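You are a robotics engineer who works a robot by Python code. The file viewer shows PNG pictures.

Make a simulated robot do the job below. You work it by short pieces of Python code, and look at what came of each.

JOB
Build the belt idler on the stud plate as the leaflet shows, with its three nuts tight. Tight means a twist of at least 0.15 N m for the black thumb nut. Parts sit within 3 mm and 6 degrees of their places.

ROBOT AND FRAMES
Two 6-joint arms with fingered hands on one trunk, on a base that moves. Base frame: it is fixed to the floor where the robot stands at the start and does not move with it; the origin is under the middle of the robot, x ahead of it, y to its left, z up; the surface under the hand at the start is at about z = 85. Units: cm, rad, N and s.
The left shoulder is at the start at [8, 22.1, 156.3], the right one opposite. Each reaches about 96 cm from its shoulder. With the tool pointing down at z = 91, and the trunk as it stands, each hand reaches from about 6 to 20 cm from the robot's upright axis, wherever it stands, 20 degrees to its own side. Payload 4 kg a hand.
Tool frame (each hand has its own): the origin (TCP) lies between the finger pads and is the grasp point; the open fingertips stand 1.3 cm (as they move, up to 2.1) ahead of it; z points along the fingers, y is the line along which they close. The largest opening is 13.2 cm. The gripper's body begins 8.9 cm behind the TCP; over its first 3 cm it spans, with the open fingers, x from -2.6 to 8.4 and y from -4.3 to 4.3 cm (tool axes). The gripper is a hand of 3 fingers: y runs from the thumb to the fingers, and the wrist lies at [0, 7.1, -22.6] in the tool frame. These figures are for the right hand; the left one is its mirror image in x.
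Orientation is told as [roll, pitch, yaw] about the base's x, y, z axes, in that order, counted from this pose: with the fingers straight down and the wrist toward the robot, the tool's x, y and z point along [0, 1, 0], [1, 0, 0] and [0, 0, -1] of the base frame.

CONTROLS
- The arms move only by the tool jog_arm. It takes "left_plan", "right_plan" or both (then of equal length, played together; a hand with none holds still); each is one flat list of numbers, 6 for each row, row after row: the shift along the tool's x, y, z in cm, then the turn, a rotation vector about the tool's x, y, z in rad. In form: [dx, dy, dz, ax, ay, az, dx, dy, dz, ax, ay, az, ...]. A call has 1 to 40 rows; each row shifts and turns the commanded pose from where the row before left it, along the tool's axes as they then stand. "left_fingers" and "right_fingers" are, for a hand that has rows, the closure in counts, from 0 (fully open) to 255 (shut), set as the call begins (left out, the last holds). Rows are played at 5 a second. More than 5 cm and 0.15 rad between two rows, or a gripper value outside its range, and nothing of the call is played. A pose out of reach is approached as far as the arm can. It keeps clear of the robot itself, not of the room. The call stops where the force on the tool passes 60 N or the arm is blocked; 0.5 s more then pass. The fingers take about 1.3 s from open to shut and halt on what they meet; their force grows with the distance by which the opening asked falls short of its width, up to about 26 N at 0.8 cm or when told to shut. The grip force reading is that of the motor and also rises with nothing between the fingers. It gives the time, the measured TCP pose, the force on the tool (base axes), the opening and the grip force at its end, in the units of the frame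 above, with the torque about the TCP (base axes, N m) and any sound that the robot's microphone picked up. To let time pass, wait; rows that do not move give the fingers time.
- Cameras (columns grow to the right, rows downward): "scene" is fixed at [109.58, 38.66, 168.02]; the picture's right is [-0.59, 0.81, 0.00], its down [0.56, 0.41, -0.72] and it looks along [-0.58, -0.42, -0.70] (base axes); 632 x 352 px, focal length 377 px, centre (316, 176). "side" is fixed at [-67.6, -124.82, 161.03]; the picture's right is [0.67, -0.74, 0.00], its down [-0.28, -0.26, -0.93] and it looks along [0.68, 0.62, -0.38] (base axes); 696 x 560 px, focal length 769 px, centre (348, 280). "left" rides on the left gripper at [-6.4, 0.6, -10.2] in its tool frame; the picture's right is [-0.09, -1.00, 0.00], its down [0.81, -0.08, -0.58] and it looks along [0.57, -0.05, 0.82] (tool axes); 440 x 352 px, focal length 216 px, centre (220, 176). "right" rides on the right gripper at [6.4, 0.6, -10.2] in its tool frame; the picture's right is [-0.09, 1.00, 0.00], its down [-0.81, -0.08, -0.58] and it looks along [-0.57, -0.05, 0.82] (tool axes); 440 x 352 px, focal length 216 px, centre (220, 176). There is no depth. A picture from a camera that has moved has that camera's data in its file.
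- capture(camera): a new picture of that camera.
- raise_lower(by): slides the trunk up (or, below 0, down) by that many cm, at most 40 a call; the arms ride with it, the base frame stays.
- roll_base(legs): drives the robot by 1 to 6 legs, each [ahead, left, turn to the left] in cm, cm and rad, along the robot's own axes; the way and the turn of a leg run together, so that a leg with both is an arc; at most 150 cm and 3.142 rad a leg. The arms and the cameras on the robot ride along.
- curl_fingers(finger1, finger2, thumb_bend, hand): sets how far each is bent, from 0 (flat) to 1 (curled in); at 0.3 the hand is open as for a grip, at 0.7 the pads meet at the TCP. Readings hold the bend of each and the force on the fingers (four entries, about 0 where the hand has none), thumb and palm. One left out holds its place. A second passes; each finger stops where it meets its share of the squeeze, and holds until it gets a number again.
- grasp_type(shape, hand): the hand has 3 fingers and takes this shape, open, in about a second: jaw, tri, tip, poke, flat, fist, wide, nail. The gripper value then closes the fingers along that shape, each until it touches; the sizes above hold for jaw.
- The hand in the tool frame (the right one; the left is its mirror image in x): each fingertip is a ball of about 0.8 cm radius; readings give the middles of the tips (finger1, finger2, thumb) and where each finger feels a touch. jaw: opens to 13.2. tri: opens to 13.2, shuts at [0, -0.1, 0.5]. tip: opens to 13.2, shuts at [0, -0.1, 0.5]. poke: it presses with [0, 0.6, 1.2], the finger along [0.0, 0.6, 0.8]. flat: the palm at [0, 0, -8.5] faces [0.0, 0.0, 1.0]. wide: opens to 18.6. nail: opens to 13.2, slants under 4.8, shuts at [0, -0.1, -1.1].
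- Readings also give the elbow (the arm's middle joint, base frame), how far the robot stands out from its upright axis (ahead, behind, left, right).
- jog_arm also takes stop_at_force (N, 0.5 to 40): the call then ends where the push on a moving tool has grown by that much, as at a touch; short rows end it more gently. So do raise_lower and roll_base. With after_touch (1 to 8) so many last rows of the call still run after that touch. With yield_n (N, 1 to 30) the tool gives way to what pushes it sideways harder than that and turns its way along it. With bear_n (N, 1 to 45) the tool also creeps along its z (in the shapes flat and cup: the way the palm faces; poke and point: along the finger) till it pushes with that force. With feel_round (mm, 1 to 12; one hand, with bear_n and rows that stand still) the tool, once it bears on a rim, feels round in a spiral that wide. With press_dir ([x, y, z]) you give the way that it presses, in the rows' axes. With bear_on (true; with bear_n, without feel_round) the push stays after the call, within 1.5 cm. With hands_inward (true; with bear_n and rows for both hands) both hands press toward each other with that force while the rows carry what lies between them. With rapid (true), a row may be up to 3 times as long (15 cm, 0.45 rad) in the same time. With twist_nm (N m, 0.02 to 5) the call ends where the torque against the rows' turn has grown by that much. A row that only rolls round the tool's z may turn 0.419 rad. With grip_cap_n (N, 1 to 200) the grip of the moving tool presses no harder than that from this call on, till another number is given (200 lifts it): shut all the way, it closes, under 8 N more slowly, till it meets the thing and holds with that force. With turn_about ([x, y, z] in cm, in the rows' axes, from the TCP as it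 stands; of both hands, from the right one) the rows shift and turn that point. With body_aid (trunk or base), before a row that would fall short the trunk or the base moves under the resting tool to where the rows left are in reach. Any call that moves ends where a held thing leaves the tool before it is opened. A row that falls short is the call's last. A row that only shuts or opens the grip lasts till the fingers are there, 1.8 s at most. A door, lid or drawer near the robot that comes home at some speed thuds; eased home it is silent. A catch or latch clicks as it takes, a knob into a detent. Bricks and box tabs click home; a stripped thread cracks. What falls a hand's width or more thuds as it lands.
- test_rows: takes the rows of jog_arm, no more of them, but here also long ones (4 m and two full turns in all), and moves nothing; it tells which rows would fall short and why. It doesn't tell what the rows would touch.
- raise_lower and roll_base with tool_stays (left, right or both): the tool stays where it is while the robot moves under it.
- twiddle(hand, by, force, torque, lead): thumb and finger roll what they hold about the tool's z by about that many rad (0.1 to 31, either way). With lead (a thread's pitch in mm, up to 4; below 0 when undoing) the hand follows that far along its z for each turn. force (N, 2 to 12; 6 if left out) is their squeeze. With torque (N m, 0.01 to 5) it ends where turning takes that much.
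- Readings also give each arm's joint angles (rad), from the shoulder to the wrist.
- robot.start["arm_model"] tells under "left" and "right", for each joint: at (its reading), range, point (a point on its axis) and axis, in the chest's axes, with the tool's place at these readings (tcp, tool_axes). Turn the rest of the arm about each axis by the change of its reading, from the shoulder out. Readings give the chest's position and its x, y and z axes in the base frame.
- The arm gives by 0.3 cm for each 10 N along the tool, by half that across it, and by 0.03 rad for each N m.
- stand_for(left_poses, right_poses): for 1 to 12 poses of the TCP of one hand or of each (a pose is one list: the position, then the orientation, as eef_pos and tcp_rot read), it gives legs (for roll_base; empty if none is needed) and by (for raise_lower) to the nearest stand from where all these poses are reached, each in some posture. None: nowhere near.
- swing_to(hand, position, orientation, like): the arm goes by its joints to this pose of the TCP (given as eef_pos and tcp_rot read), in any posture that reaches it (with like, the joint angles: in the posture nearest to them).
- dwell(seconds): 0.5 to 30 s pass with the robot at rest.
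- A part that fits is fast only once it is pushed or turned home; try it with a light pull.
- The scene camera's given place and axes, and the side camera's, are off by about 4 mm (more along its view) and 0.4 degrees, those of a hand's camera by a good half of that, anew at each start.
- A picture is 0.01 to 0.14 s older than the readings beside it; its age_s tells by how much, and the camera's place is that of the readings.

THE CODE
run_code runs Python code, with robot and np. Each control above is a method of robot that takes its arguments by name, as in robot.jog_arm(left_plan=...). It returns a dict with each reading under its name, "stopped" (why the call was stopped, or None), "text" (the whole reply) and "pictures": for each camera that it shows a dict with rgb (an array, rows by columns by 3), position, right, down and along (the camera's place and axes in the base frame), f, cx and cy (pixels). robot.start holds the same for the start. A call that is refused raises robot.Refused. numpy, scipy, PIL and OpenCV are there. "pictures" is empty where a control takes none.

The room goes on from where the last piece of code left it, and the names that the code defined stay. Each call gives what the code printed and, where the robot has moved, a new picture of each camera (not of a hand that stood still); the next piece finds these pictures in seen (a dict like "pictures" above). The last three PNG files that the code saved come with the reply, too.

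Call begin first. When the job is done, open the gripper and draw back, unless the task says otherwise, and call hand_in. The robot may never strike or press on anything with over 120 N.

Request:
begin()

```text
The code runs in /workdir/runs/start0.
time: 0.0
left_eef_pos: [63.33, 25.13, 98.51]
left_tcp_rot: [-0.001, 0.002, 0.001]
left_wrist_force: [0.2, -0.5, 1.1]
left_moment: [-0.01, 0.0, -0.01]
left_gripper_width: 13.19
left_finger_force: 0.0
left_shape: jaw
left_bend: [0.3, 0.3, 0.3]
left_finger forces: [0.1, 0.0, 0.0, 0.0, 0.0, 0.0]
left_fingertips: [[-1.18, 7.3, 0.48], [1.22, 7.41, 0.44], [0.04, -7.46, 0.42]]
left_joint angles: [0.051, 0.808, 0.0, 0.522, -0.037, -2.026, -0.054]
left_elbow: [37.97, 23.89, 133.05]
right_eef_pos: [63.35, -25.06, 98.52]
right_tcp_rot: [0.001, 0.003, -0.001]
right_wrist_force: [-0.2, 0.0, 1.3]
right_moment: [-0.03, 0.0, -0.05]
right_gripper_width: 13.2
right_finger_force: 0.0
right_shape: jaw
right_bend: [0.3, 0.3, 0.3]
right_finger forces: [0.0, 0.1, 0.0, 0.0, 0.1, 0.1]
right_fingertips: [[1.19, 7.46, 0.49], [-1.17, 7.36, 0.48], [0.02, -7.53, 0.41]]
right_joint angles: [0.049, 0.808, 0.0, 0.522, -0.035, -2.026, -0.052]
right_elbow: [37.73, -23.56, 133.18]
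trunk travel left (down, up): [-81.6, 2.4]
robot x, y, heading: [-0.06, 0.16, 0.001]
stands out: [76.1, 29.0, 29.6, 29.6]
chest position: [0.6, -0.0, 156.36]
chest axes: [[1.0, 0.0, -0.0039], [0.0, 1.0, 0.0], [0.0039, 0.0, 1.0]]
at 0 s; pictures: scene, right, left, side
```

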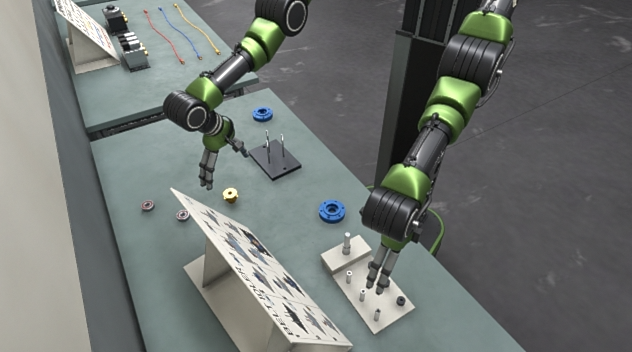

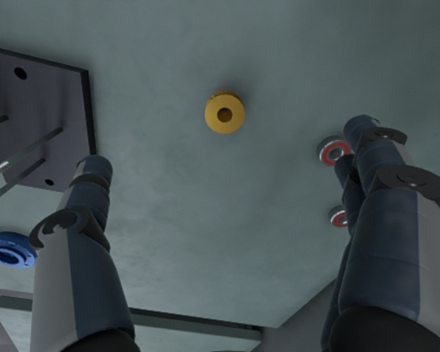

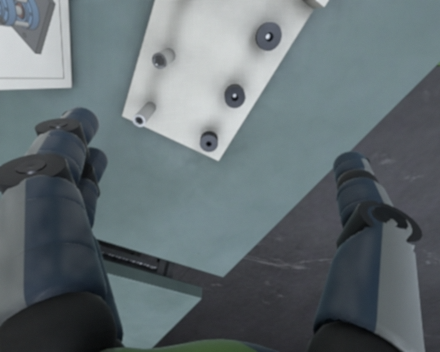

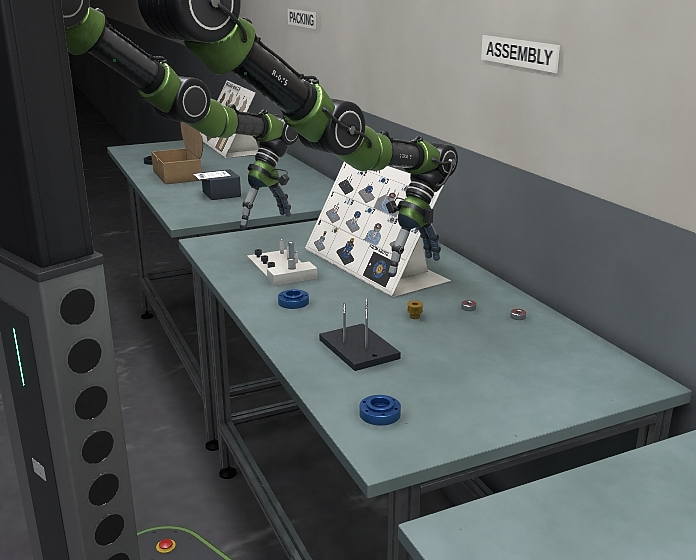

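```python
import numpy as np, cv2
from PIL import Image
print(robot.start.keys())
print(robot.start['arm_model'])
for k,v in robot.start['pictures'].items():
    print(k,{a:b for a,b in v.items() if a!='rgb'})
def save(img,name,scale=3,box=None):
    if isinstance(img,dict): img=img['rgb']
    if box is not None: img=img[box[1]:box[3],box[0]:box[2]]
    Image.fromarray(img).resize((int(img.shape[1]*scale),int(img.shape[0]*scale)),Image.LANCZOS).save(name)
P=robot.start['pictures']
save(P['side'],'a.png',5,(240,150,540,440))
save(P['scene'],'b.png',4,(120,80,440,352))
```

```text
dict_keys(['stopped', 'text', 'time', 'left_eef_pos', 'left_tcp_rot', 'left_wrist_force', 'left_moment', 'left_gripper_width', 'left_finger_force', 'left_shape', 'left_bend', 'left_finger forces', 'left_fingertips', 'left_joint angles', 'left_elbow', 'right_eef_pos', 'right_tcp_rot', 'right_wrist_force', 'right_moment', 'right_gripper_width', 'right_finger_force', 'right_shape', 'right_bend', 'right_finger forces', 'right_fingertips', 'right_joint angles', 'right_elbow', 'trunk travel left (down, up)', 'robot x, y, heading', 'stands out', 'chest position', 'chest axes', 'pictures', 'arm_model'])
{'left': {'at': [0.05079, 0.80844, 0.0, 0.52273, -0.03613, -2.02633, -0.0548], 'range': [[-1.8675, 1.8675], [-1.15192, 2.16421], [0.0, 0.0], [0.03491, 2.56563], [-2.86234, 2.86234], [-2.00713, 2.00713], [-3.00197, 3.00197]], 'point': [[7.36, 22.08, 10.4], [7.4, 22.08, 0.04], [15.55, 22.5, -7.69], [37.19, 23.59, -22.99], [46.93, 24.09, -29.24], [69.51, 25.23, -34.67], [65.05, 25.23, -40.06]], 'axis': [[-0.0039, 0.0, 1.0], [0.0507, -0.9987, 0.0002], [0.0, 0.0, 0.0], [0.0507, -0.9987, 0.0002], [-0.9711, -0.0493, 0.2336], [0.0423, -0.9985, -0.035], [0.6383, 0.0, 0.7698]], 'slides': [False, False, False, False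, False, False, False], 'tcp': [62.58, 25.23, -57.28], 'tool_axes': [[0.0, 1.0, 0.0], [1.0, 0.0, 0.0059], [0.0059, 0.0, -1.0]]}, 'right': {'at': [0.04835, 0.80896, 0.0, 0.52273, -0.03456, -2.02633, -0.05219], 'range': [[-1.8675, 1.8675], [-1.15192, 2.16421], [0.0, 0.0], [0.03491, 2.56563], [-2.86234, 2.86234], [-2.00713, 2.00713], [-3.00197, 3.00197]], 'point': [[7.36, -22.08, 10.4], [7.4, -22.08, 0.04], [15.56, -22.48, -7.69], [37.2, -23.52, -22.98], [46.95, -23.99, -29.22], [69.54, -25.08, -34.65], [65.07, -25.08, -40.04]], 'axis': [[0.0039, 0.0, -1.0], [-0.0483, -0.9988, -0.0002], [0.0, 0.0, 0.0], [-0.0483, -0.9988, -0.0002], [0.9713, -0.0469, -0.2332], [-0.0402, -0.9986, 0.0333], [-0.6379, 0.0, -0.7701]], 'slides': [False, False, False, False, False, False, False], 'tcp': [62.61, -25.08, -57.25], 'tool_axes': [[0.0, 1.0, 0.0], [1.0, 0.0, 0.0063], [0.0063, 0.0, -1.0]]}}
scene {'position': array([109.58,  38.66, 168.02]), 'right': array([-0.5864,  0.81  ,  0.    ]), 'down': array([ 0.5642,  0.4085, -0.7175]), 'along': array([-0.5812, -0.4208, -0.6966]), 'f': 377.1, 'cx': 316.0, 'cy': 176.0, 'age_s': 0.041}
right {'position': array([ 63.99, -18.67, 108.63]), 'right': array([ 9.956e-01, -9.340e-02, -8.000e-04]), 'down': array([-0.076 , -0.8148,  0.5746]), 'along': array([-0.0544, -0.5721, -0.8184]), 'f': 215.9, 'cx': 220.0, 'cy': 176.0, 'age_s': 0.039}
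left {'position': array([ 63.92,  18.76, 108.86]), 'right': array([-0.9956, -0.0939,  0.0027]), 'down': array([-0.0753,  0.8147,  0.575 ]), 'along': array([-0.0562,  0.5722, -0.8182]), 'f': 215.9, 'cx': 220.0, 'cy': 176.0, 'age_s': 0.017}
side {'position': array([ -67.6 , -124.82,  161.03]), 'right': array([ 0.6745, -0.7383,  0.    ]), 'down': array([-0.2803, -0.2561, -0.9251]), 'along': array([ 0.683 ,  0.624 , -0.3797]), 'f': 769.3, 'cx': 348.0, 'cy': 280.0, 'age_s': 0.043}
at 0 s; pictures: a.png, b.png
```

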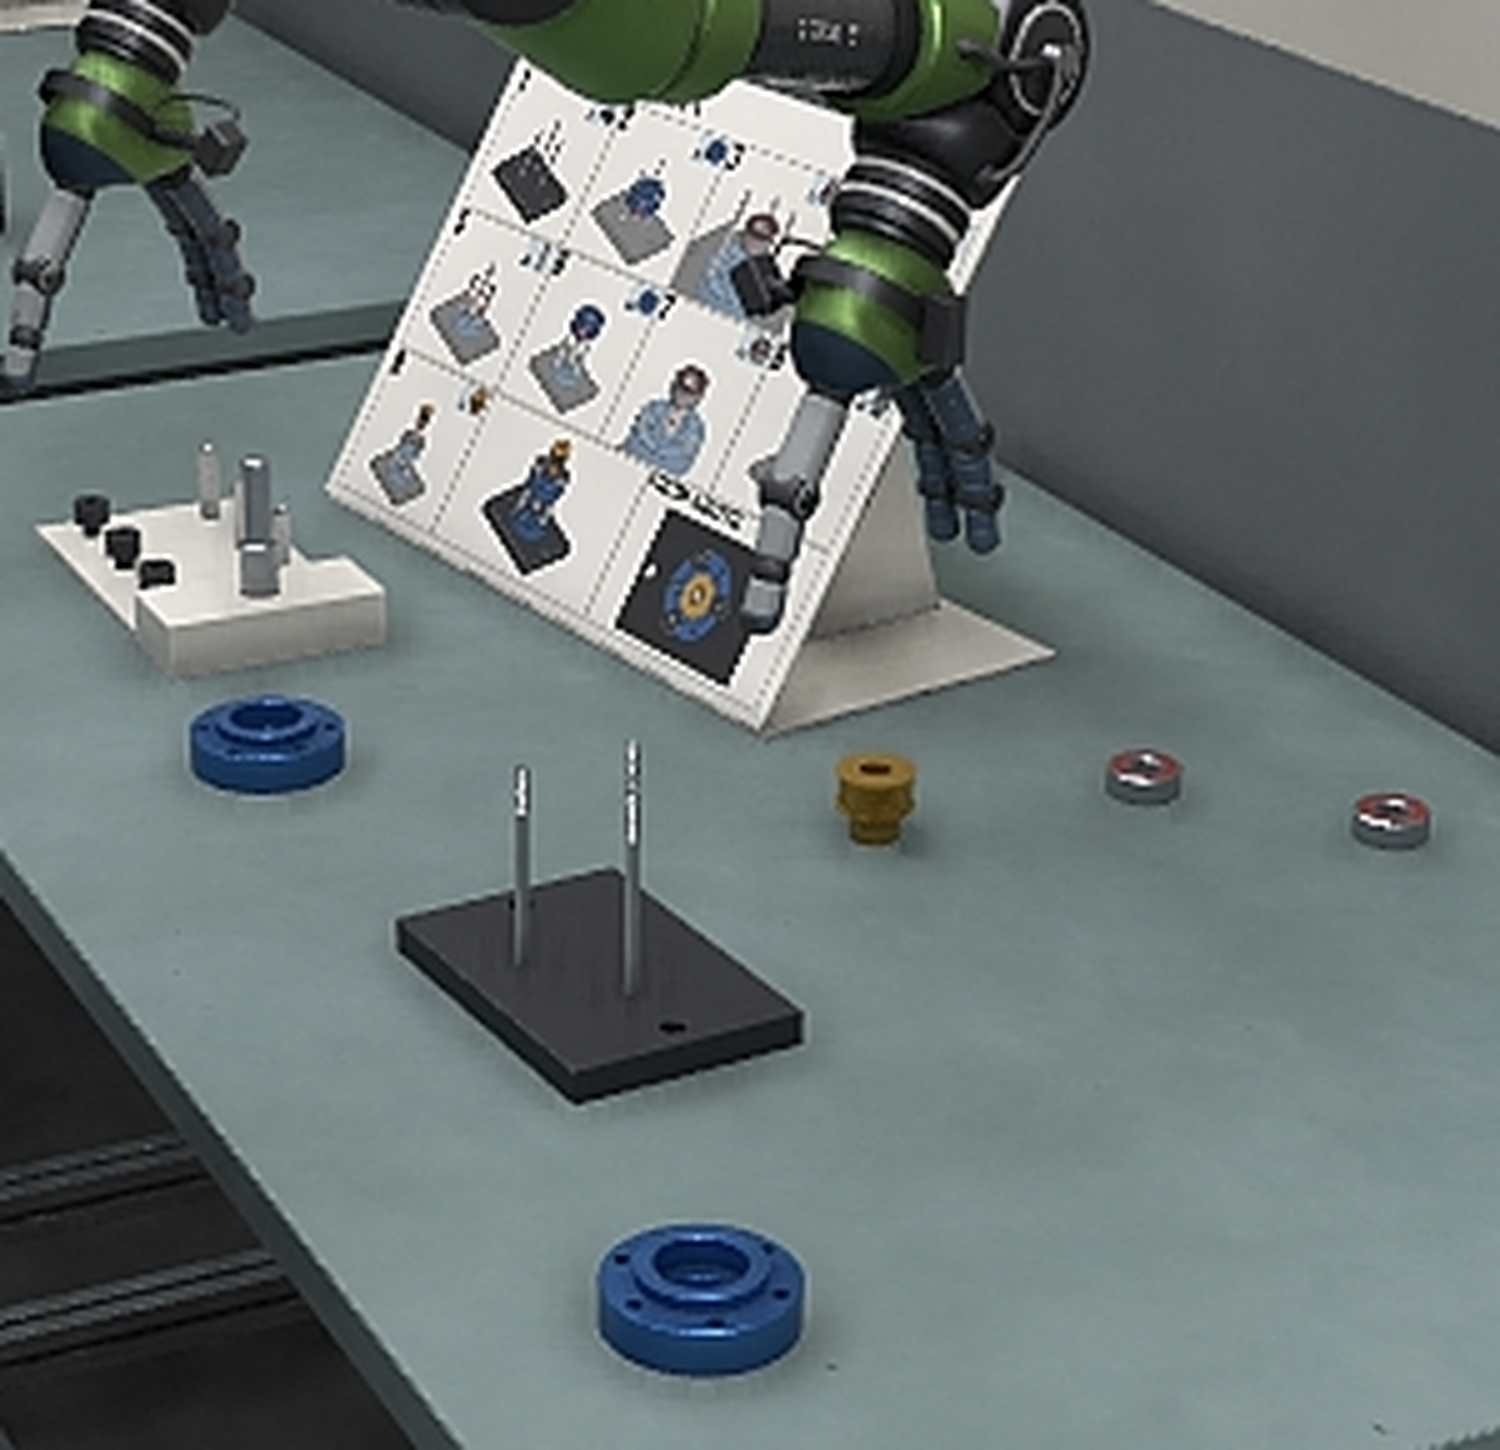

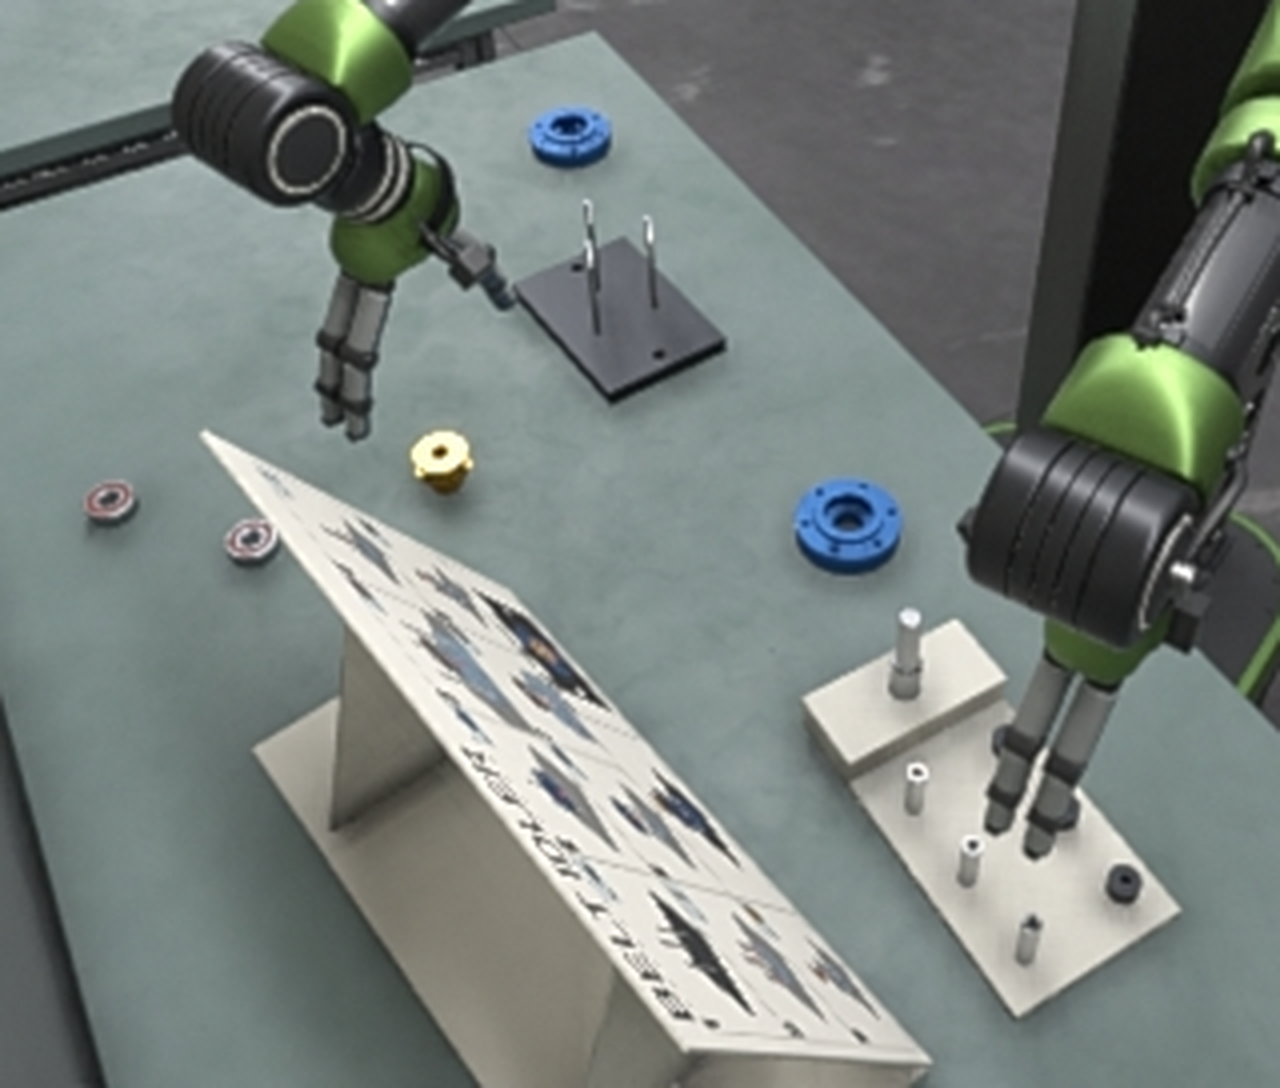

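```python
from scipy.spatial.transform import Rotation as Rot
def ray(c,u,v):
    d=np.array(c['along'])+np.array(c['right'])*(u-c['cx'])/c['f']+np.array(c['down'])*(v-c['cy'])/c['f']
    return np.array(c['position'],float),d/np.linalg.norm(d)
def onz(c,u,v,z):
    o,d=ray(c,u,v); return o+d*(z-o[2])/d[2]
def proj(c,p):
    q=np.array(p,float)-c['position']; z=q@c['along']
    return np.array([c['cx']+c['f']*(q@c['right'])/z,c['cy']+c['f']*(q@c['down'])/z]).T
def tri(obs):
    A=np.zeros((3,3));b=np.zeros(3);rs=[]
    for c,u,v in obs:
        o,d=ray(c,u,v);M=np.eye(3)-np.outer(d,d);A+=M;b+=M@o;rs.append((o,M))
    p=np.linalg.solve(A,b)
    return p,[round(float(np.linalg.norm(M@(p-o))),2) for o,M in rs]
np.set_printoptions(precision=2,suppress=True,linewidth=150)
sc,sd=P['scene'],P['side']
def S(u,v): return (sd,240+u/5,150+v/5)
def C(u,v): return (sc,120+u/4,80+v/4)
for n,a,b in [('leaf BL',S(328,492),C(930,1065)),('leaf BR',S(765,740),C(510,585)),('blue1',S(702,1260),C(570,125)),('blue2',S(267,715),C(848,510)),('brass',S(875,768),C(440,452)),('brg1',S(1143,765),C(252,537)),('brg2',S(1390,808),C(110,497)),('shaft',S(253,460),C(910,615)),('stud',S(521,768),C(648,218)),('plate corner',S(576,1075),C(627,238)),('plate c2',S(802,1013),C(516,288)),('plate c3',S(398,920),C(726,343)),('plate c4',S(615,870),C(613,393)),('sp3',S(207,445),C(1032,920)),('nut',S(92,500),C(1124,877))]:
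    print(n,*tri([a,b]))
print(onz(sc,171,188,110),onz(sc,291,342,110))
```

```text
leaf BL [78.57 25.65 85.  ] [0.23, 0.23]
leaf BR [ 67.88 -15.55  84.88] [0.38, 0.38]
blue1 [ 25.82 -47.07  87.11] [0.3, 0.3]
blue2 [50.03  0.89 87.2 ] [0.21, 0.21]
brass [ 63.37 -25.97  88.01] [0.21, 0.21]
brg1 [ 75.88 -32.51  85.97] [0.25, 0.25]
brg2 [ 79.42 -43.87  85.99] [0.27, 0.27]
shaft [60.37 12.25 94.9 ] [0.11, 0.11]
stud [ 40.26 -24.9   95.35] [0.22, 0.22]
plate corner [ 34.65 -32.87  85.99] [0.38, 0.38]
plate c2 [ 45.08 -36.19  85.9 ] [0.38, 0.38]
plate c3 [ 40.14 -17.64  85.91] [0.22, 0.22]
plate c4 [ 50.02 -21.36  86.01] [0.43, 0.43]
sp3 [70.43 26.83 89.7 ] [0.16, 0.16]
nut [64.02 29.47 87.52] [0.21, 0.21]
[ 82.34 -19.35 110.  ] [ 92.73  21.77 110.  ]
at 0 s; pictures: none, as the robot has not moved
```

```python
from scipy.optimize import least_squares
R0=np.array([[0,1,0],[1,0,0],[0,0,-1.]]).T
def rpy2R(r): return Rot.from_euler('xyz',r).as_matrix()@R0
def R2rpy(R): return Rot.from_matrix(R@R0.T).as_euler('xyz')
AM=robot.start['arm_model']
state={'r':robot.start}
def upd(r): state['r']=r; return r
def pose(h,r=None):
    r=r or state['r']; return np.array(r[h+'_eef_pos'],float),rpy2R(r[h+'_tcp_rot'])
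def chest(r=None):
    r=r or state['r']; return np.array(r['chest position'],float),np.array(r['chest axes'],float).T
def fk(h,q,ch=None,all=False):
    m=AM[h];R=np.eye(3);t=np.zeros(3);pts=[]
    for i in range(7):
        a=np.array(m['axis'][i]);p=np.array(m['point'][i])
        pts.append(R@p+t)
        if i==2: continue
        Ri=Rot.from_rotvec(a/np.linalg.norm(a)*(q[i]-m['at'][i])).as_matrix()
        t=R@(p-Ri@p)+t;R=R@Ri
    cp,cR=ch or chest()
    p=cp+cR@(R@np.array(m['tcp'])+t);Rt=cR@R@np.array(m['tool_axes']).T
    if all: return p,Rt,[cp+cR@x for x in pts]
    return p,Rt
idx=[0,1,3,4,5,6]
def ik(h,p,R,q0=None,ch=None):
    m=AM[h];rg=np.array(m['range'])[idx]
    q0=np.array(state['r'][h+'_joint angles'] if q0 is None else q0,float)
    def f(x):
        q=np.zeros(7);q[idx]=x;pp,RR=fk(h,q,ch)
        return np.r_[pp-p,20*Rot.from_matrix(RR@R.T).as_rotvec()]
    s=least_squares(f,np.clip(q0[idx],rg[:,0]+1e-3,rg[:,1]-1e-3),bounds=(rg[:,0],rg[:,1]),max_nfev=60)
    q=np.zeros(7);q[idx]=s.x
    return q,float(np.linalg.norm(s.fun))
for h in('left','right'):
    print(fk(h,robot.start[h+'_joint angles']),pose(h))
import time
t=time.time()
for dz in (0,-10,-20,-30):
  cp,cR=chest();ch=(cp+[0,0,dz],cR)
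  for yaw in np.radians([0,45,90,135,180,-135,-90,-45]):
    q,e=ik('right',np.array([43,-27,92.]),rpy2R([0,0,yaw]),ch=ch)
    print(dz,round(np.degrees(yaw)),q,round(e,2))
print(time.time()-t)
```

```text
(array([62.91, 25.27, 98.79]), array([[-0.,  1.,  0.],
       [ 1.,  0.,  0.],
       [ 0.,  0., -1.]])) (array([63.33, 25.13, 98.51]), array([[-0.,  1., -0.],
       [ 1.,  0., -0.],
       [-0., -0., -1.]]))
(array([ 62.91, -25.12,  98.79]), array([[ 0.,  1.,  0.],
       [ 1., -0., -0.],
       [-0.,  0., -1.]])) (array([ 63.35, -25.06,  98.52]), array([[ 0.,  1., -0.],
       [ 1., -0.,  0.],
       [ 0., -0., -1.]]))
0 0 [ 0.12  0.02  0.    1.48 -0.09 -2.01 -0.15] 4.6
0 45 [ 0.    0.05  0.    1.5  -0.53 -2.01 -0.9 ] 0.33
0 90 [-0.06 -0.08  0.    1.64 -0.7  -1.6  -1.52] 0.0
0 135 [-0.   -0.21  0.    1.77 -0.54 -1.09 -2.21] 0.0
0 180 [ 0.17 -0.25  0.    1.8   0.15 -0.86  2.91] 0.0
0 -135 [ 0.32 -0.17  0.    1.73  0.65 -1.27  1.93] 0.0
0 -90 [ 0.33 -0.03  0.    1.58  0.67 -1.77  1.31] 0.0
0 -45 [ 0.23  0.04  0.    1.49  0.39 -2.01  0.67] 2.46
-10 0 [ 0.12  0.91  0.    0.03 -0.08 -2.01 -0.13] 12.73
-10 45 [-0.01  0.92  0.    0.03 -0.49 -2.   -0.74] 13.57
-10 90 [-0.06 -0.07  0.    1.92 -0.72 -1.82 -1.71] 0.0
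-10 135 [-0.   -0.21  0.    2.05 -0.49 -1.34 -2.37] 0.0
-10 180 [ 0.17 -0.25  0.    2.09  0.12 -1.15  2.96] 0.0
-10 -135 [ 0.32 -0.16  0.    2.01  0.61 -1.5   2.11] 0.0
-10 -90 [ 0.33 -0.02  0.    1.87  0.73 -1.99  1.5 ] 0.0
-10 -45 [ 0.24  0.92  0.    0.03  0.36 -2.01  0.55] 13.0
-20 0 [ 0.14  1.    0.    0.03 -0.1  -2.01 -0.21] 19.15
-20 45 [ 0.05  1.03  0.    0.03 -0.52 -2.01 -0.99] 18.19
-20 90 [-0.06 -0.    0.    2.15 -0.79 -2.01 -1.92] 0.66
-20 135 [-0.   -0.11  0.    2.28 -0.47 -1.62 -2.51] 0.0
-20 180 [ 0.17 -0.16  0.    2.32  0.11 -1.47  3.  ] 0.0
-20 -135 [ 0.32 -0.07  0.    2.23  0.62 -1.76  2.28] 0.0
-20 -90 [ 0.32  1.04  0.    0.03  0.7  -2.01  1.29] 18.92
-20 -45 [ 0.18  1.02  0.    0.03  0.39 -2.01  0.78] 18.43
-30 0 [ 0.18  1.12  0.    0.03 -0.13 -2.01 -0.39] 25.81
-30 45 [ 0.1   1.17  0.    0.03 -0.55 -2.01 -1.26] 23.15
-30 90 [-0.02  1.19  0.    0.03 -0.74 -2.01 -1.7 ] 23.09
-30 135 [-0.01  1.22  0.    0.03 -0.57 -1.75 -2.34] 26.18
-30 180 [ 0.18  1.24  0.    0.03  0.15 -1.6   2.95] 27.36
-30 -135 [ 0.32  1.2   0.    0.03  0.7  -1.87  2.06] 25.11
-30 -90 [ 0.26  1.19  0.    0.03  0.69 -2.01  1.56] 22.59
-30 -45 [ 0.13  1.16  0.    0.03  0.44 -2.01  1.05] 24.05
2.524742603302002
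at 0 s; pictures: none, as the robot has not moved
```

```python
def rows_between(p0,Ra,p1,Rb,step=3.0,astep=0.12,n=None):
    rv=Rot.from_matrix(Ra.T@Rb).as_rotvec();d=np.array(p1,float)-p0
    n=n or max(1,int(np.ceil(np.linalg.norm(d)/step)),int(np.ceil(np.linalg.norm(rv)/astep)))
    rows=[]
    for i in range(n):
        Ri=Ra@Rot.from_rotvec(rv*i/n).as_matrix()
        rows.append(np.r_[Ri.T@d/n,rv/n])
    return rows
def flat(rows): return [float(x) for r in rows for x in r]
def plan(h,wps,step=3.0,astep=0.12):
    p,R=pose(h);rows=[]
    for p1,R1 in wps:
        p1=p if p1 is None else np.array(p1,float); R1=R if R1 is None else R1
        rows+=rows_between(p,R,p1,R1,step,astep);p,R=p1,R1
    return rows
def brief(h,r=None):
    r=r or state['r']
    print(f"t={r['time']} {h} pos",np.array(r[h+'_eef_pos']),'rot',r[h+'_tcp_rot'],'F',r[h+'_wrist_force'],'M',r[h+'_moment'],'w',r[h+'_gripper_width'],'gf',r[h+'_finger_force'],'stopped:',r['stopped'])
def jog(h,rows,fingers=None,quiet=False,**kw):
    k={h+'_plan':flat(rows)}
    if fingers is not None: k[h+'_fingers']=int(fingers)
    r=upd(robot.jog_arm(**k,**kw))
    if not quiet: brief(h)
    return r
def test(h,rows):
    r=robot.test_rows(**{h+'_plan':flat(rows)}); return r
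def Y(deg): return rpy2R([0,0,np.radians(deg)])
rr=plan('right',[([62,-27,104],Y(15)),([55,-27,110],Y(75))])
rl=plan('left',[([62,27,104],Y(-15)),([55,27,110],Y(-105))])
print(len(rr),len(rl));print(test('right',rr));print(test('left',rl))
```

```text
12 17
{'stopped': None, 'text': 'right hand would fall short: row 1, 2, 3, 4, 5, 6, 7, 8, 9, 10, 11, 12 (row 1: joint 5 at its end (1 is at the shoulder); short by 1.9 cm and 0.087 rad; no clear posture reaches the last pose from here; it does with the base 0.0 cm ahead and 10.0 to the left; it does with the tool turned by [0.14, -0.227, 0.0] rad about the base axes; with body_aid the robot looks for a place from which the rows are in reach)\nright fingertips at the last pose, as now bent (base frame): [[55.5, -19.6, 109.7], [57.8, -20.2, 109.7], [52.8, -34.3, 109.8]]', 'right hand would fall short': 'row 1, 2, 3, 4, 5, 6, 7, 8, 9, 10, 11, 12 (row 1: joint 5 at its end (1 is at the shoulder); short by 1.9 cm and 0.087 rad; no clear posture reaches the last pose from here; it does with the base 0.0 cm ahead and 10.0 to the left; it does with the tool turned by [0.14, -0.227, 0.0] rad about the base axes; with body_aid the robot looks for a place from which the rows are in reach)', 'right fingertips at the last pose, as now bent (base frame)': [[55.5, -19.6, 109.7], [57.8, -20.2, 109.7], [52.8, -34.3, 109.8]], 'pictures': {}}
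{'stopped': None, 'text': 'left hand would fall short: row 1, 2, 3, 4, 5, 6, 7, 8, 9, 10, 11, 12, 13, 14, 15, 16 (row 1: joint 5 at its end (1 is at the shoulder); short by 1.9 cm and 0.087 rad; another posture of the arm reaches the last pose; with body_aid the robot looks for a place from which the rows are in reach)\nleft fingertips at the last pose, as now bent (base frame): [[51.6, 20.3, 109.7], [53.9, 19.6, 109.7], [56.7, 34.3, 109.8]]', 'left hand would fall short': 'row 1, 2, 3, 4, 5, 6, 7, 8, 9, 10, 11, 12, 13, 14, 15, 16 (row 1: joint 5 at its end (1 is at the shoulder); short by 1.9 cm and 0.087 rad; another posture of the arm reaches the last pose; with body_aid the robot looks for a place from which the rows are in reach)', 'left fingertips at the last pose, as now bent (base frame)': [[51.6, 20.3, 109.7], [53.9, 19.6, 109.7], [56.7, 34.3, 109.8]], 'pictures': {}}
at 0 s; pictures: scene, side
```

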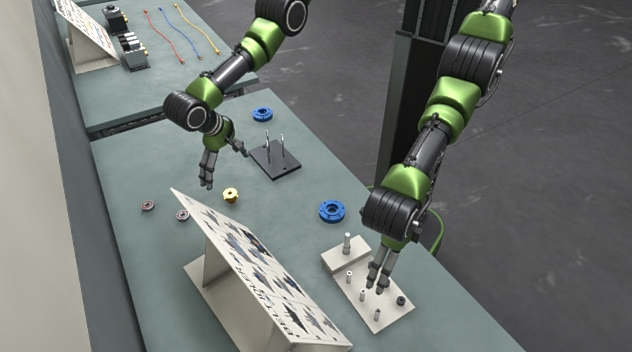

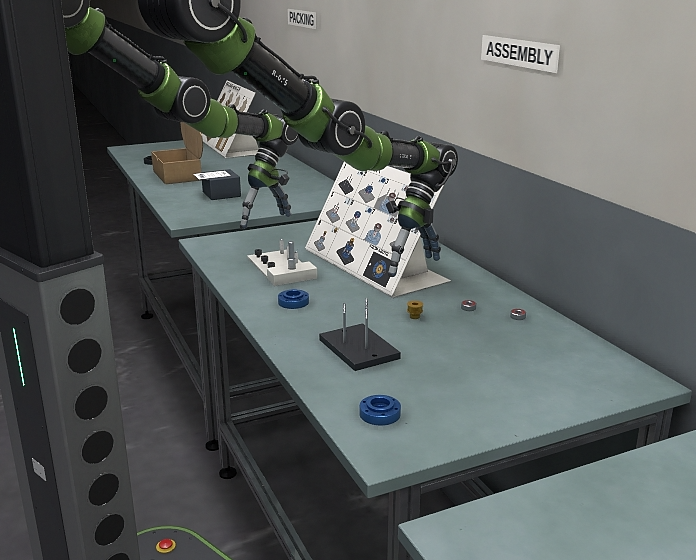

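```python
def YT(yaw,tilt,az=0):
    # tool yawed, then fingers tilted toward azimuth az
    a=np.radians(az);ax=np.array([np.sin(a),-np.cos(a),0])
    return Rot.from_rotvec(ax*np.radians(tilt)).as_matrix()@Y(yaw)
def ok(h,rows):
    t=test(h,rows)['text']
    if 'short' in t: print(t); return False
    return True
rr=plan('right',[([62,-27,104],YT(10,25)),([57,-25,110],YT(75.5,27,-14.5))])
rl=plan('left',[([62,27,104],YT(-10,25)),([57,30,110],YT(-104.5,27,-14.5))])
print(test('right',rr)['text']);print(test('left',rl)['text'])
if ok('right',rr) and ok('left',rl):
    jog('right',rr);jog('left',rl)
    print(state['r']['text'])
```

```text
right hand would fall short: row 1, 2, 3, 4, 5, 6, 7, 8, 9, 10, 11, 12, 13, 14 (row 1: joint 5 at its end (1 is at the shoulder); short by 1.5 cm and 0.105 rad; another posture of the arm reaches the last pose; with body_aid the robot looks for a place from which the rows are in reach)
right fingertips at the last pose, as now bent (base frame): [[57.7, -17.6, 109.2], [59.8, -18.2, 110.3], [55.0, -32.3, 109.8]]
left hand would fall short: row 1, 2, 3, 4, 5, 6, 7, 8, 9, 10, 11, 13 (row 1: joint 5 at its end (1 is at the shoulder); short by 1.5 cm and 0.105 rad; another posture of the arm reaches the last pose; with body_aid the robot looks for a place from which the rows are in reach)
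left fingertips at the last pose, as now bent (base frame): [[54.1, 23.2, 109.2], [56.1, 22.6, 110.3], [58.8, 37.3, 109.8]]
right hand would fall short: row 1, 2, 3, 4, 5, 6, 7, 8, 9, 10, 11, 12, 13, 14 (row 1: joint 5 at its end (1 is at the shoulder); short by 1.5 cm and 0.105 rad; another posture of the arm reaches the last pose; with body_aid the robot looks for a place from which the rows are in reach)
right fingertips at the last pose, as now bent (base frame): [[57.7, -17.6, 109.2], [59.8, -18.2, 110.3], [55.0, -32.3, 109.8]]
at 0 s; pictures: scene, side
```

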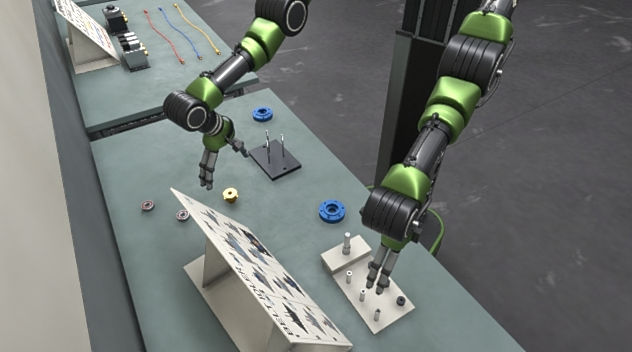

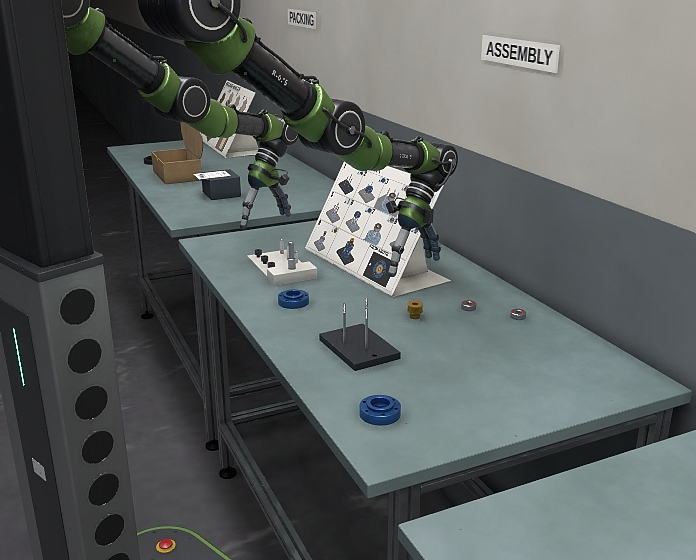

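```python
def ikm(h,p,R,ch=None):
    best=None
    s=1 if h=='right' else -1
    for q0 in [state['r'][h+'_joint angles'],[0,0,0,1.5,-0.6,-1.4,-1.6],[0,0,0,1.5,0.6,-1.4,1.6]]:
        q,e=ik(h,np.array(p,float),R,q0,ch)
        if e<0.01: return q,e
        if best is None or e<best[1]: best=(q,e)
    return best
def jpath(h,qs,n=8):
    q=np.array(state['r'][h+'_joint angles']);p0,Ra=pose(h);pf,Rf=fk(h,q);off=p0-pf
    wps=[]
    for q1 in qs:
        for i in range(1,n+1):
            p,R=fk(h,q+(np.array(q1)-q)*i/n);wps.append((p+off,R))
        q=np.array(q1)
    return wps
for h,tgt in (('right',([57,-25,110],YT(75.5,27,-14.5))),('left',([57,30,110],YT(-104.5,27,-14.5)))):
    q,e=ikm(h,*tgt);print(q,e)
    q1=np.array(state['r'][h+'_joint angles'])+[0,-0.2,0,0.35,0,0.3,0]
    w=jpath(h,[q1,q],6)
    for p,R in w: print(p,R2rpy(R))
    rows=plan(h,w,4.5,0.145);print(len(rows),test(h,rows)['text'])
    globals()['rows_'+h]=rows
```

```text
[-0.16  0.13  0.    1.86 -0.84 -1.79 -1.27] 5.048271426396415e-13
[ 64.56 -25.12  97.89] [-0.   -0.08  0.  ]
[ 65.74 -25.18  97.42] [-0.01 -0.15  0.  ]
[ 66.89 -25.23  97.12] [-0.01 -0.23  0.01]
[ 68.01 -25.28  96.99] [-0.02 -0.3   0.01]
[ 69.07 -25.33  97.02] [-0.02 -0.38  0.01]
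[ 70.07 -25.37  97.22] [-0.02 -0.45  0.02]
[ 69.67 -24.53  98.55] [-0.14 -0.48  0.3 ]
[ 68.52 -23.86 100.19] [-0.26 -0.46  0.58]
[ 66.67 -23.5  102.11] [-0.36 -0.39  0.83]
[ 64.18 -23.53 104.33] [-0.43 -0.28  1.03]
[ 61.09 -24.01 106.86] [-0.47 -0.15  1.19]
[ 57.44 -24.94 109.73] [-0.47  0.    1.32]
18 every row is in reach
right fingertips at the last pose, as now bent (base frame): [[58.2, -17.6, 108.9], [60.3, -18.1, 110.0], [55.5, -32.3, 109.6]]
[ 0.1   0.03  0.    1.98 -0.52 -1.36 -1.81] 1.9998120618651345e-14
[64.54 25.19 97.88] [ 0.   -0.08 -0.  ]
[65.72 25.25 97.41] [ 0.01 -0.15 -0.  ]
[66.88 25.31 97.11] [ 0.01 -0.23 -0.01]
[67.99 25.36 96.98] [ 0.02 -0.3  -0.01]
[69.05 25.41 97.01] [ 0.02 -0.38 -0.01]
[70.06 25.45 97.22] [ 0.03 -0.45 -0.02]
[70.58 25.16 98.61] [ 0.09 -0.56 -0.34]
[ 69.81  25.03 100.4 ] [ 0.23 -0.61 -0.7 ]
[ 67.88  25.27 102.39] [ 0.39 -0.56 -1.07]
[ 65.03  26.09 104.52] [ 0.49 -0.42 -1.38]
[ 61.49  27.61 106.89] [ 0.52 -0.22 -1.62]
[ 57.42  29.86 109.72] [ 0.47  0.   -1.82]
24 every row is in reach
left fingertips at the last pose, as now bent (base frame): [[54.5, 23.0, 108.9], [56.5, 22.5, 110.0], [59.2, 37.2, 109.5]]
at 0 s; pictures: scene, side
```

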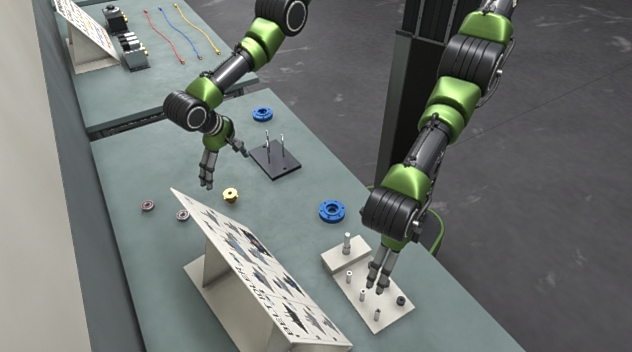

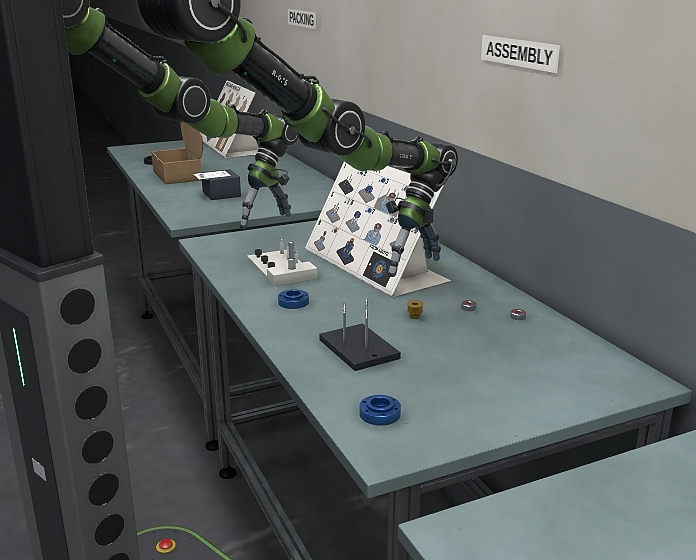

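```python
def leafdist(p):
    BL=np.array([78.57,25.65,85]);BR=np.array([67.88,-15.55,85]);up=np.array([14.3,-3.8,25.])
    u=BL-BR;L=np.linalg.norm(u);u/=L;H=np.linalg.norm(up);v=up/H
    d=p-BR;a=np.clip(d@u,0,L);b=np.clip(d@v,0,H+1)
    return np.linalg.norm(d-a*u-b*v)
def tips(p,R): return [p+R@np.array(t) for t in ([1.2,7.4,.5],[-1.2,7.4,.5],[0,-7.5,.4])]
for h,tgt in (('right',([57,-25,110],YT(75.5,27,-14.5))),('left',([57,30,110],YT(-104.5,27,-14.5)))):
    q,e=ikm(h,*tgt)
    q1=np.array(state['r'][h+'_joint angles'])+[0,-0.5,0,1.0,0,0.25,0]
    w=jpath(h,[q1,q],6)
    for p,R in w: print(p,R2rpy(R),round(min(leafdist(t) for t in tips(p,R)),1),round(min(t[2] for t in tips(p,R)),1))
    rows=plan(h,w,4.5,0.145);print(len(rows),test(h,rows)['text'])
    globals()['rows_'+h]=rows
```

```text
[ 65.06 -25.15  98.16] [-0.01 -0.13  0.  ] 7.0 96.8
[ 66.41 -25.21  98.39] [-0.01 -0.25  0.  ] 6.7 96.1
[ 67.37 -25.26  99.24] [-0.02 -0.38  0.01] 6.6 96.1
[ 67.91 -25.28 100.68] [-0.03 -0.5   0.01] 6.8 96.7
[ 67.99 -25.28 102.71] [-0.04 -0.62  0.02] 7.5 98.0
[ 67.6  -25.25 105.3 ] [-0.05 -0.75  0.03] 9.2 99.9
[ 66.7  -24.52 105.95] [-0.24 -0.72  0.35] 9.3 100.7
[ 65.45 -23.96 106.55] [-0.39 -0.63  0.64] 10.5 101.8
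[ 63.86 -23.68 107.15] [-0.48 -0.5   0.87] 11.9 103.2
[ 61.98 -23.74 107.82] [-0.52 -0.34  1.05] 13.8 105.0
[ 59.83 -24.17 108.65] [-0.51 -0.17  1.19] 16.1 107.0
[ 57.44 -24.94 109.73] [-0.47  0.    1.32] 18.7 108.7
18 every row is in reach
right fingertips at the last pose, as now bent (base frame): [[58.2, -17.6, 108.9], [60.3, -18.1, 110.0], [55.5, -32.3, 109.6]]
[65.04 25.22 98.15] [ 0.01 -0.13 -0.  ] 11.7 96.8
[66.39 25.29 98.39] [ 0.01 -0.25 -0.  ] 11.2 96.1
[67.35 25.34 99.23] [ 0.02 -0.38 -0.01] 11.5 96.1
[ 67.89  25.36 100.67] [ 0.03 -0.5  -0.01] 12.5 96.7
[ 67.98  25.36 102.7 ] [ 0.04 -0.62 -0.02] 14.2 98.0
[ 67.58  25.33 105.3 ] [ 0.05 -0.75 -0.03] 16.7 99.9
[ 67.4   25.   106.49] [ 0.23 -0.79 -0.42] 17.8 100.9
[ 66.43  24.84 107.46] [ 0.42 -0.75 -0.81] 19.4 102.1
[ 64.79  25.08 108.15] [ 0.55 -0.62 -1.15] 21.4 103.5
[ 62.65  25.92 108.62] [ 0.6  -0.43 -1.42] 23.8 105.2
[ 60.14  27.51 109.05] [ 0.57 -0.22 -1.63] 26.7 107.1
[ 57.42  29.86 109.72] [ 0.47  0.   -1.82] 30.1 108.7
24 every row is in reach
left fingertips at the last pose, as now bent (base frame): [[54.5, 23.0, 108.9], [56.5, 22.5, 110.0], [59.2, 37.2, 109.6]]
at 0 s; pictures: scene, side
```

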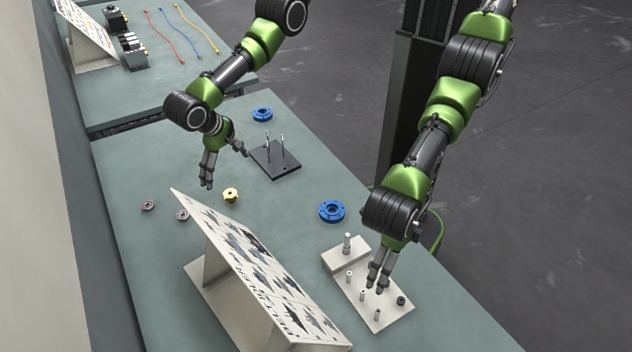

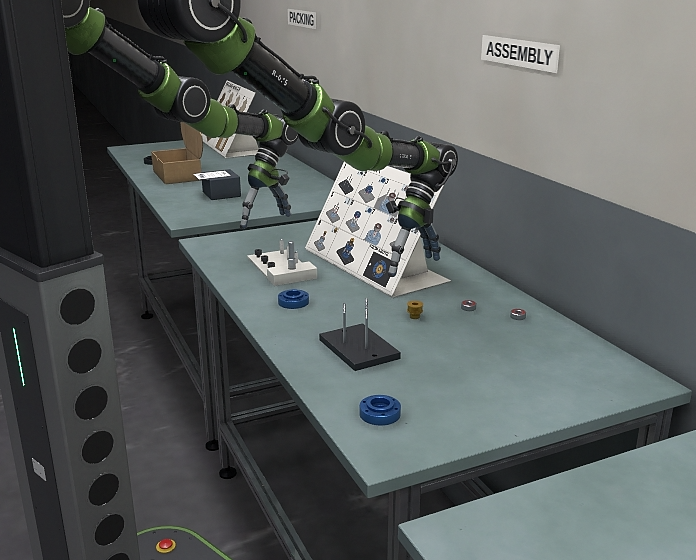

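```python
jog('right',rows_right);jog('left',rows_left)
print(state['r']['text'])
```

```text
t=5.0 right pos [ 57.19 -24.8  109.95] rot [-0.472, -0.001, 1.32] F [0.7, 0.5, -0.9] M [-0.01, 0.01, -0.01] w 13.2 gf 0.0 stopped: None
t=11.0 left pos [ 57.18  29.94 109.83] rot [0.474, -0.005, -1.82] F [0.8, -0.1, 0.2] M [0.02, -0.04, 0.02] w 13.19 gf 0.1 stopped: None
time: 11.0
left_eef_pos: [57.18, 29.94, 109.83]
left_tcp_rot: [0.474, -0.005, -1.82]
left_wrist_force: [0.8, -0.1, 0.2]
left_moment: [0.02, -0.04, 0.02]
left_gripper_width: 13.19
left_finger_force: 0.1
left_shape: jaw
left_bend: [0.3, 0.3, 0.3]
left_finger forces: [0.0, 0.0, 0.0, 0.0, 0.0, 0.1]
left_fingertips: [[-1.18, 7.3, 0.48], [1.22, 7.41, 0.44], [0.04, -7.46, 0.42]]
left_joint angles: [0.098, 0.026, 0.0, 1.984, -0.517, -1.363, -1.806]
left_elbow: [12.81, 22.56, 118.78]
right_eef_pos: [57.16, -24.8, 109.96]
right_tcp_rot: [-0.472, -0.001, 1.32]
right_wrist_force: [-0.5, 0.5, -0.7]
right_moment: [-0.01, 0.03, 0.02]
right_gripper_width: 13.2
right_finger_force: 0.0
right_shape: jaw
right_bend: [0.3, 0.3, 0.3]
right_finger forces: [0.1, 0.0, 0.1, 0.1, 0.1, 0.1]
right_fingertips: [[1.19, 7.46, 0.49], [-1.17, 7.36, 0.48], [0.02, -7.53, 0.41]]
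right_joint angles: [-0.159, 0.127, 0.0, 1.866, -0.841, -1.796, -1.269]
right_elbow: [16.49, -20.63, 119.58]
left joints allow a turn about the tool's z of: [0.873, -0.873]
trunk travel left (down, up): [-81.6, 2.4]
robot x, y, heading: [-0.06, 0.16, 0.001]
stands out: [61.5, 29.0, 38.5, 33.6]
chest position: [0.36, 0.09, 156.35]
chest axes: [[1.0, 0.0, -0.002], [0.0, 1.0, -0.0002], [0.002, 0.0002, 1.0]]
at 11 s; pictures: scene, right, left, side
```

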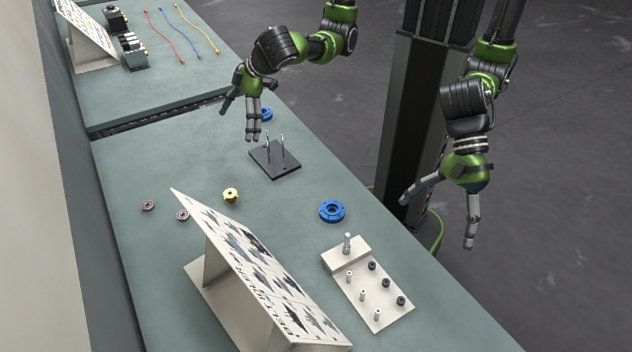

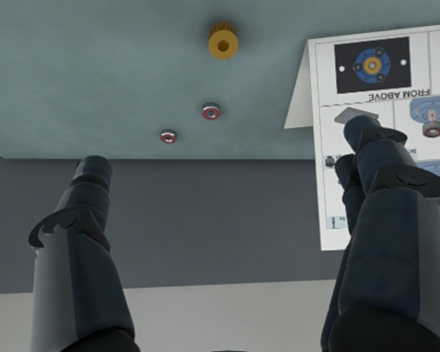

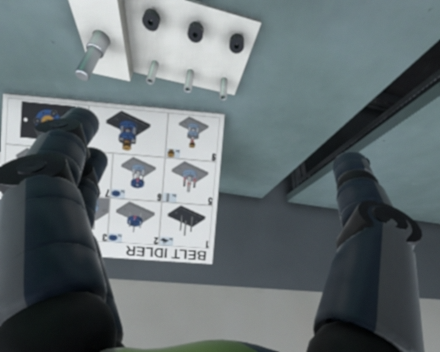

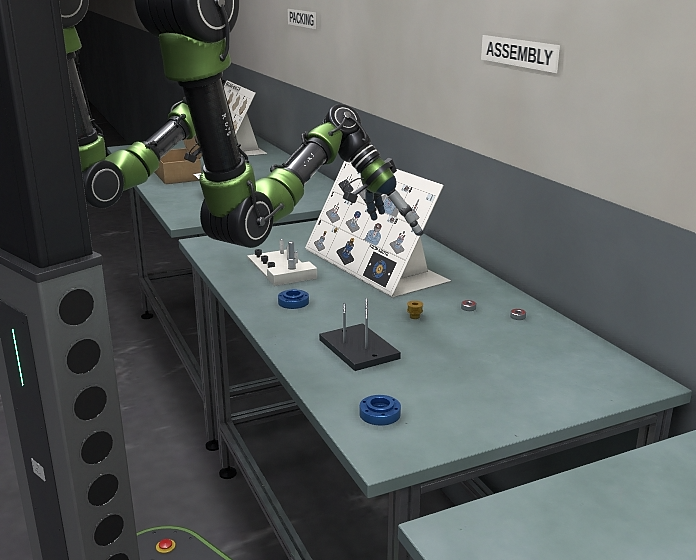

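```python
CAMO={'right':np.array([6.4,0.6,-10.2]),'left':np.array([-6.4,0.6,-10.2])}
cr,cl=seen['right'],seen['left']
print(tri([(cr,308,40),S(765,740),C(510,585)]))
print(tri([(cr,321,250),(sd,443,184),(sc,171,188)]))
print(tri([(cl,213,263),(sc,291,342)]))
print(tri([(cl,225,114),S(328,492),C(930,1065)]))
def move(h,p,R=None,step=3.5,astep=0.13,check=True,via=[],**kw):
    rows=plan(h,via+[(p,R)],step,astep)
    if check and not ok(h,rows): raise Exception('short')
    return jog(h,rows,**kw)
move('left',[48,45,110],YT(-104.5,10,-14.5))
```

```text
(array([ 68.39, -15.01,  85.23]), [0.63, 0.73, 0.52])
(array([ 83.04, -18.38, 111.32]), [0.15, 0.22, 0.29])
(array([ 93.16,  22.34, 111.31]), [0.18, 0.18])
(array([78.69, 25.89, 84.99]), [0.31, 0.33, 0.28])
t=12.8 left pos [ 47.95  45.02 110.23] rot [0.177, 0.003, -1.828] F [0.3, 0.8, -0.5] M [0.01, 0.0, -0.01] w 13.19 gf 0.1 stopped: None
at 13 s; pictures: scene, left, side
```

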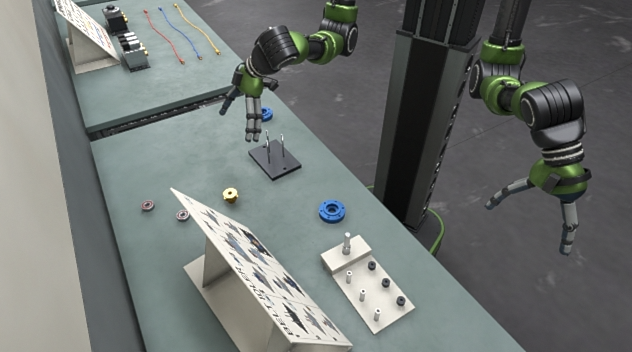

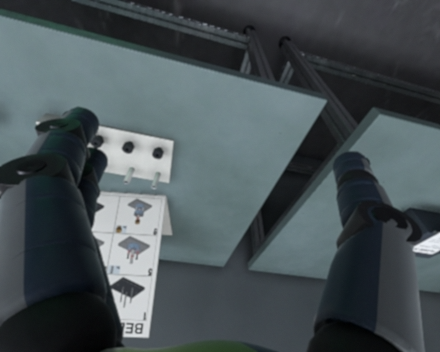

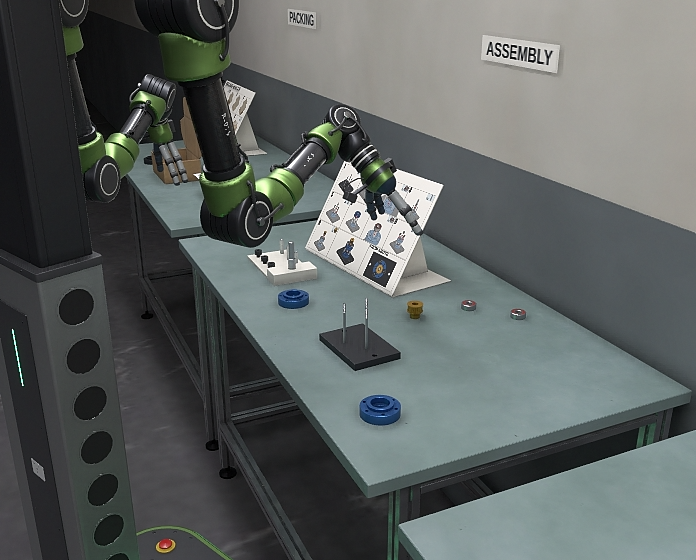

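```python
LBL=np.array([78.69,25.89,85.0]);LBR=np.array([68.3,-15.1,85.1]);LTL=np.array([93.16,22.34,111.3]);LTR=np.array([83.0,-18.4,111.3])
Lu=(LBR-LBL+LTR-LTL)/2;LW=np.linalg.norm(Lu);Lu/=LW
Lv=(LBL-LTL+LBR-LTR)/2;LH=np.linalg.norm(Lv);Lv/=LH
Ln=np.cross(Lv,Lu);print(LW,LH,Ln)
def rect(c,o,u,v,w,h,s):
    X,Yy=np.meshgrid(np.arange(int(w*s))/s,np.arange(int(h*s))/s)
    pts=o+X[...,None]*u+Yy[...,None]*v
    q=pts-c['position'];z=q@c['along']
    mx=(c['cx']+c['f']*(q@c['right'])/z).astype(np.float32);my=(c['cy']+c['f']*(q@c['down'])/z).astype(np.float32)
    return cv2.remap(c['rgb'],mx,my,cv2.INTER_CUBIC)
def cap(n):
    r=robot.capture(camera=n);return r['pictures'][n]
def leafview(a,b,D,tilt=27):
    R=YT(80.5,tilt,-14.5)
    along=R@np.array([-0.57,-0.05,0.82])
    cp=LTL+a*Lu+b*Lv-along*D
    p=cp-R@CAMO['right']
    return p,R
for a,b,D in [(21,15,26),(32,8,17),(10,8,17),(10,20,17),(32,20,17)]:
    p,R=leafview(a,b,D);print(p,ikm('right',p,R),min(leafdist(t) for t in tips(p,R)))
p,R=leafview(21,15,26)
move('right',p,R)
c=cap('right');save(rect(c,LTL,Lu,Lv,LW,LH,36),'a.png',1)
```

```text
42.13699502812226 30.224416454251024 [-0.84  0.21  0.5 ]
[ 68.62   6.79 104.37] (array([-0.63,  1.01,  0.  ,  0.21, -0.79, -1.57, -0.45]), 0.11661522383903523) 13.36868732185833
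[ 77.    -6.66 106.22] (array([-0.39,  1.03,  0.  ,  0.21, -0.86, -1.42, -0.63]), 0.02752355269471566) 4.425340274572525
[ 82.36  14.67 106.2 ] (array([-0.58,  1.07,  0.  ,  0.21, -0.8 , -1.26, -0.47]), 9.859964562088713) 4.555966489439335
[76.57 16.03 95.78] (array([-0.63,  0.94,  0.  ,  0.21, -0.78, -1.19, -0.36]), 10.728023453716595) 4.364965559513163
[71.21 -5.3  95.8 ] (array([-0.44,  0.87,  0.  ,  0.21, -0.87, -1.33, -0.47]), 0.7445704246611234) 4.2342778583784435
t=15.7 right pos [ 68.92   6.93 104.28] rot [-0.472, 0.041, 1.394] F [-0.1, -0.1, 1.0] M [0.01, -0.01, 0.01] w 13.2 gf 0.1 stopped: None
at 16 s; pictures: scene, right, side, a.png
```

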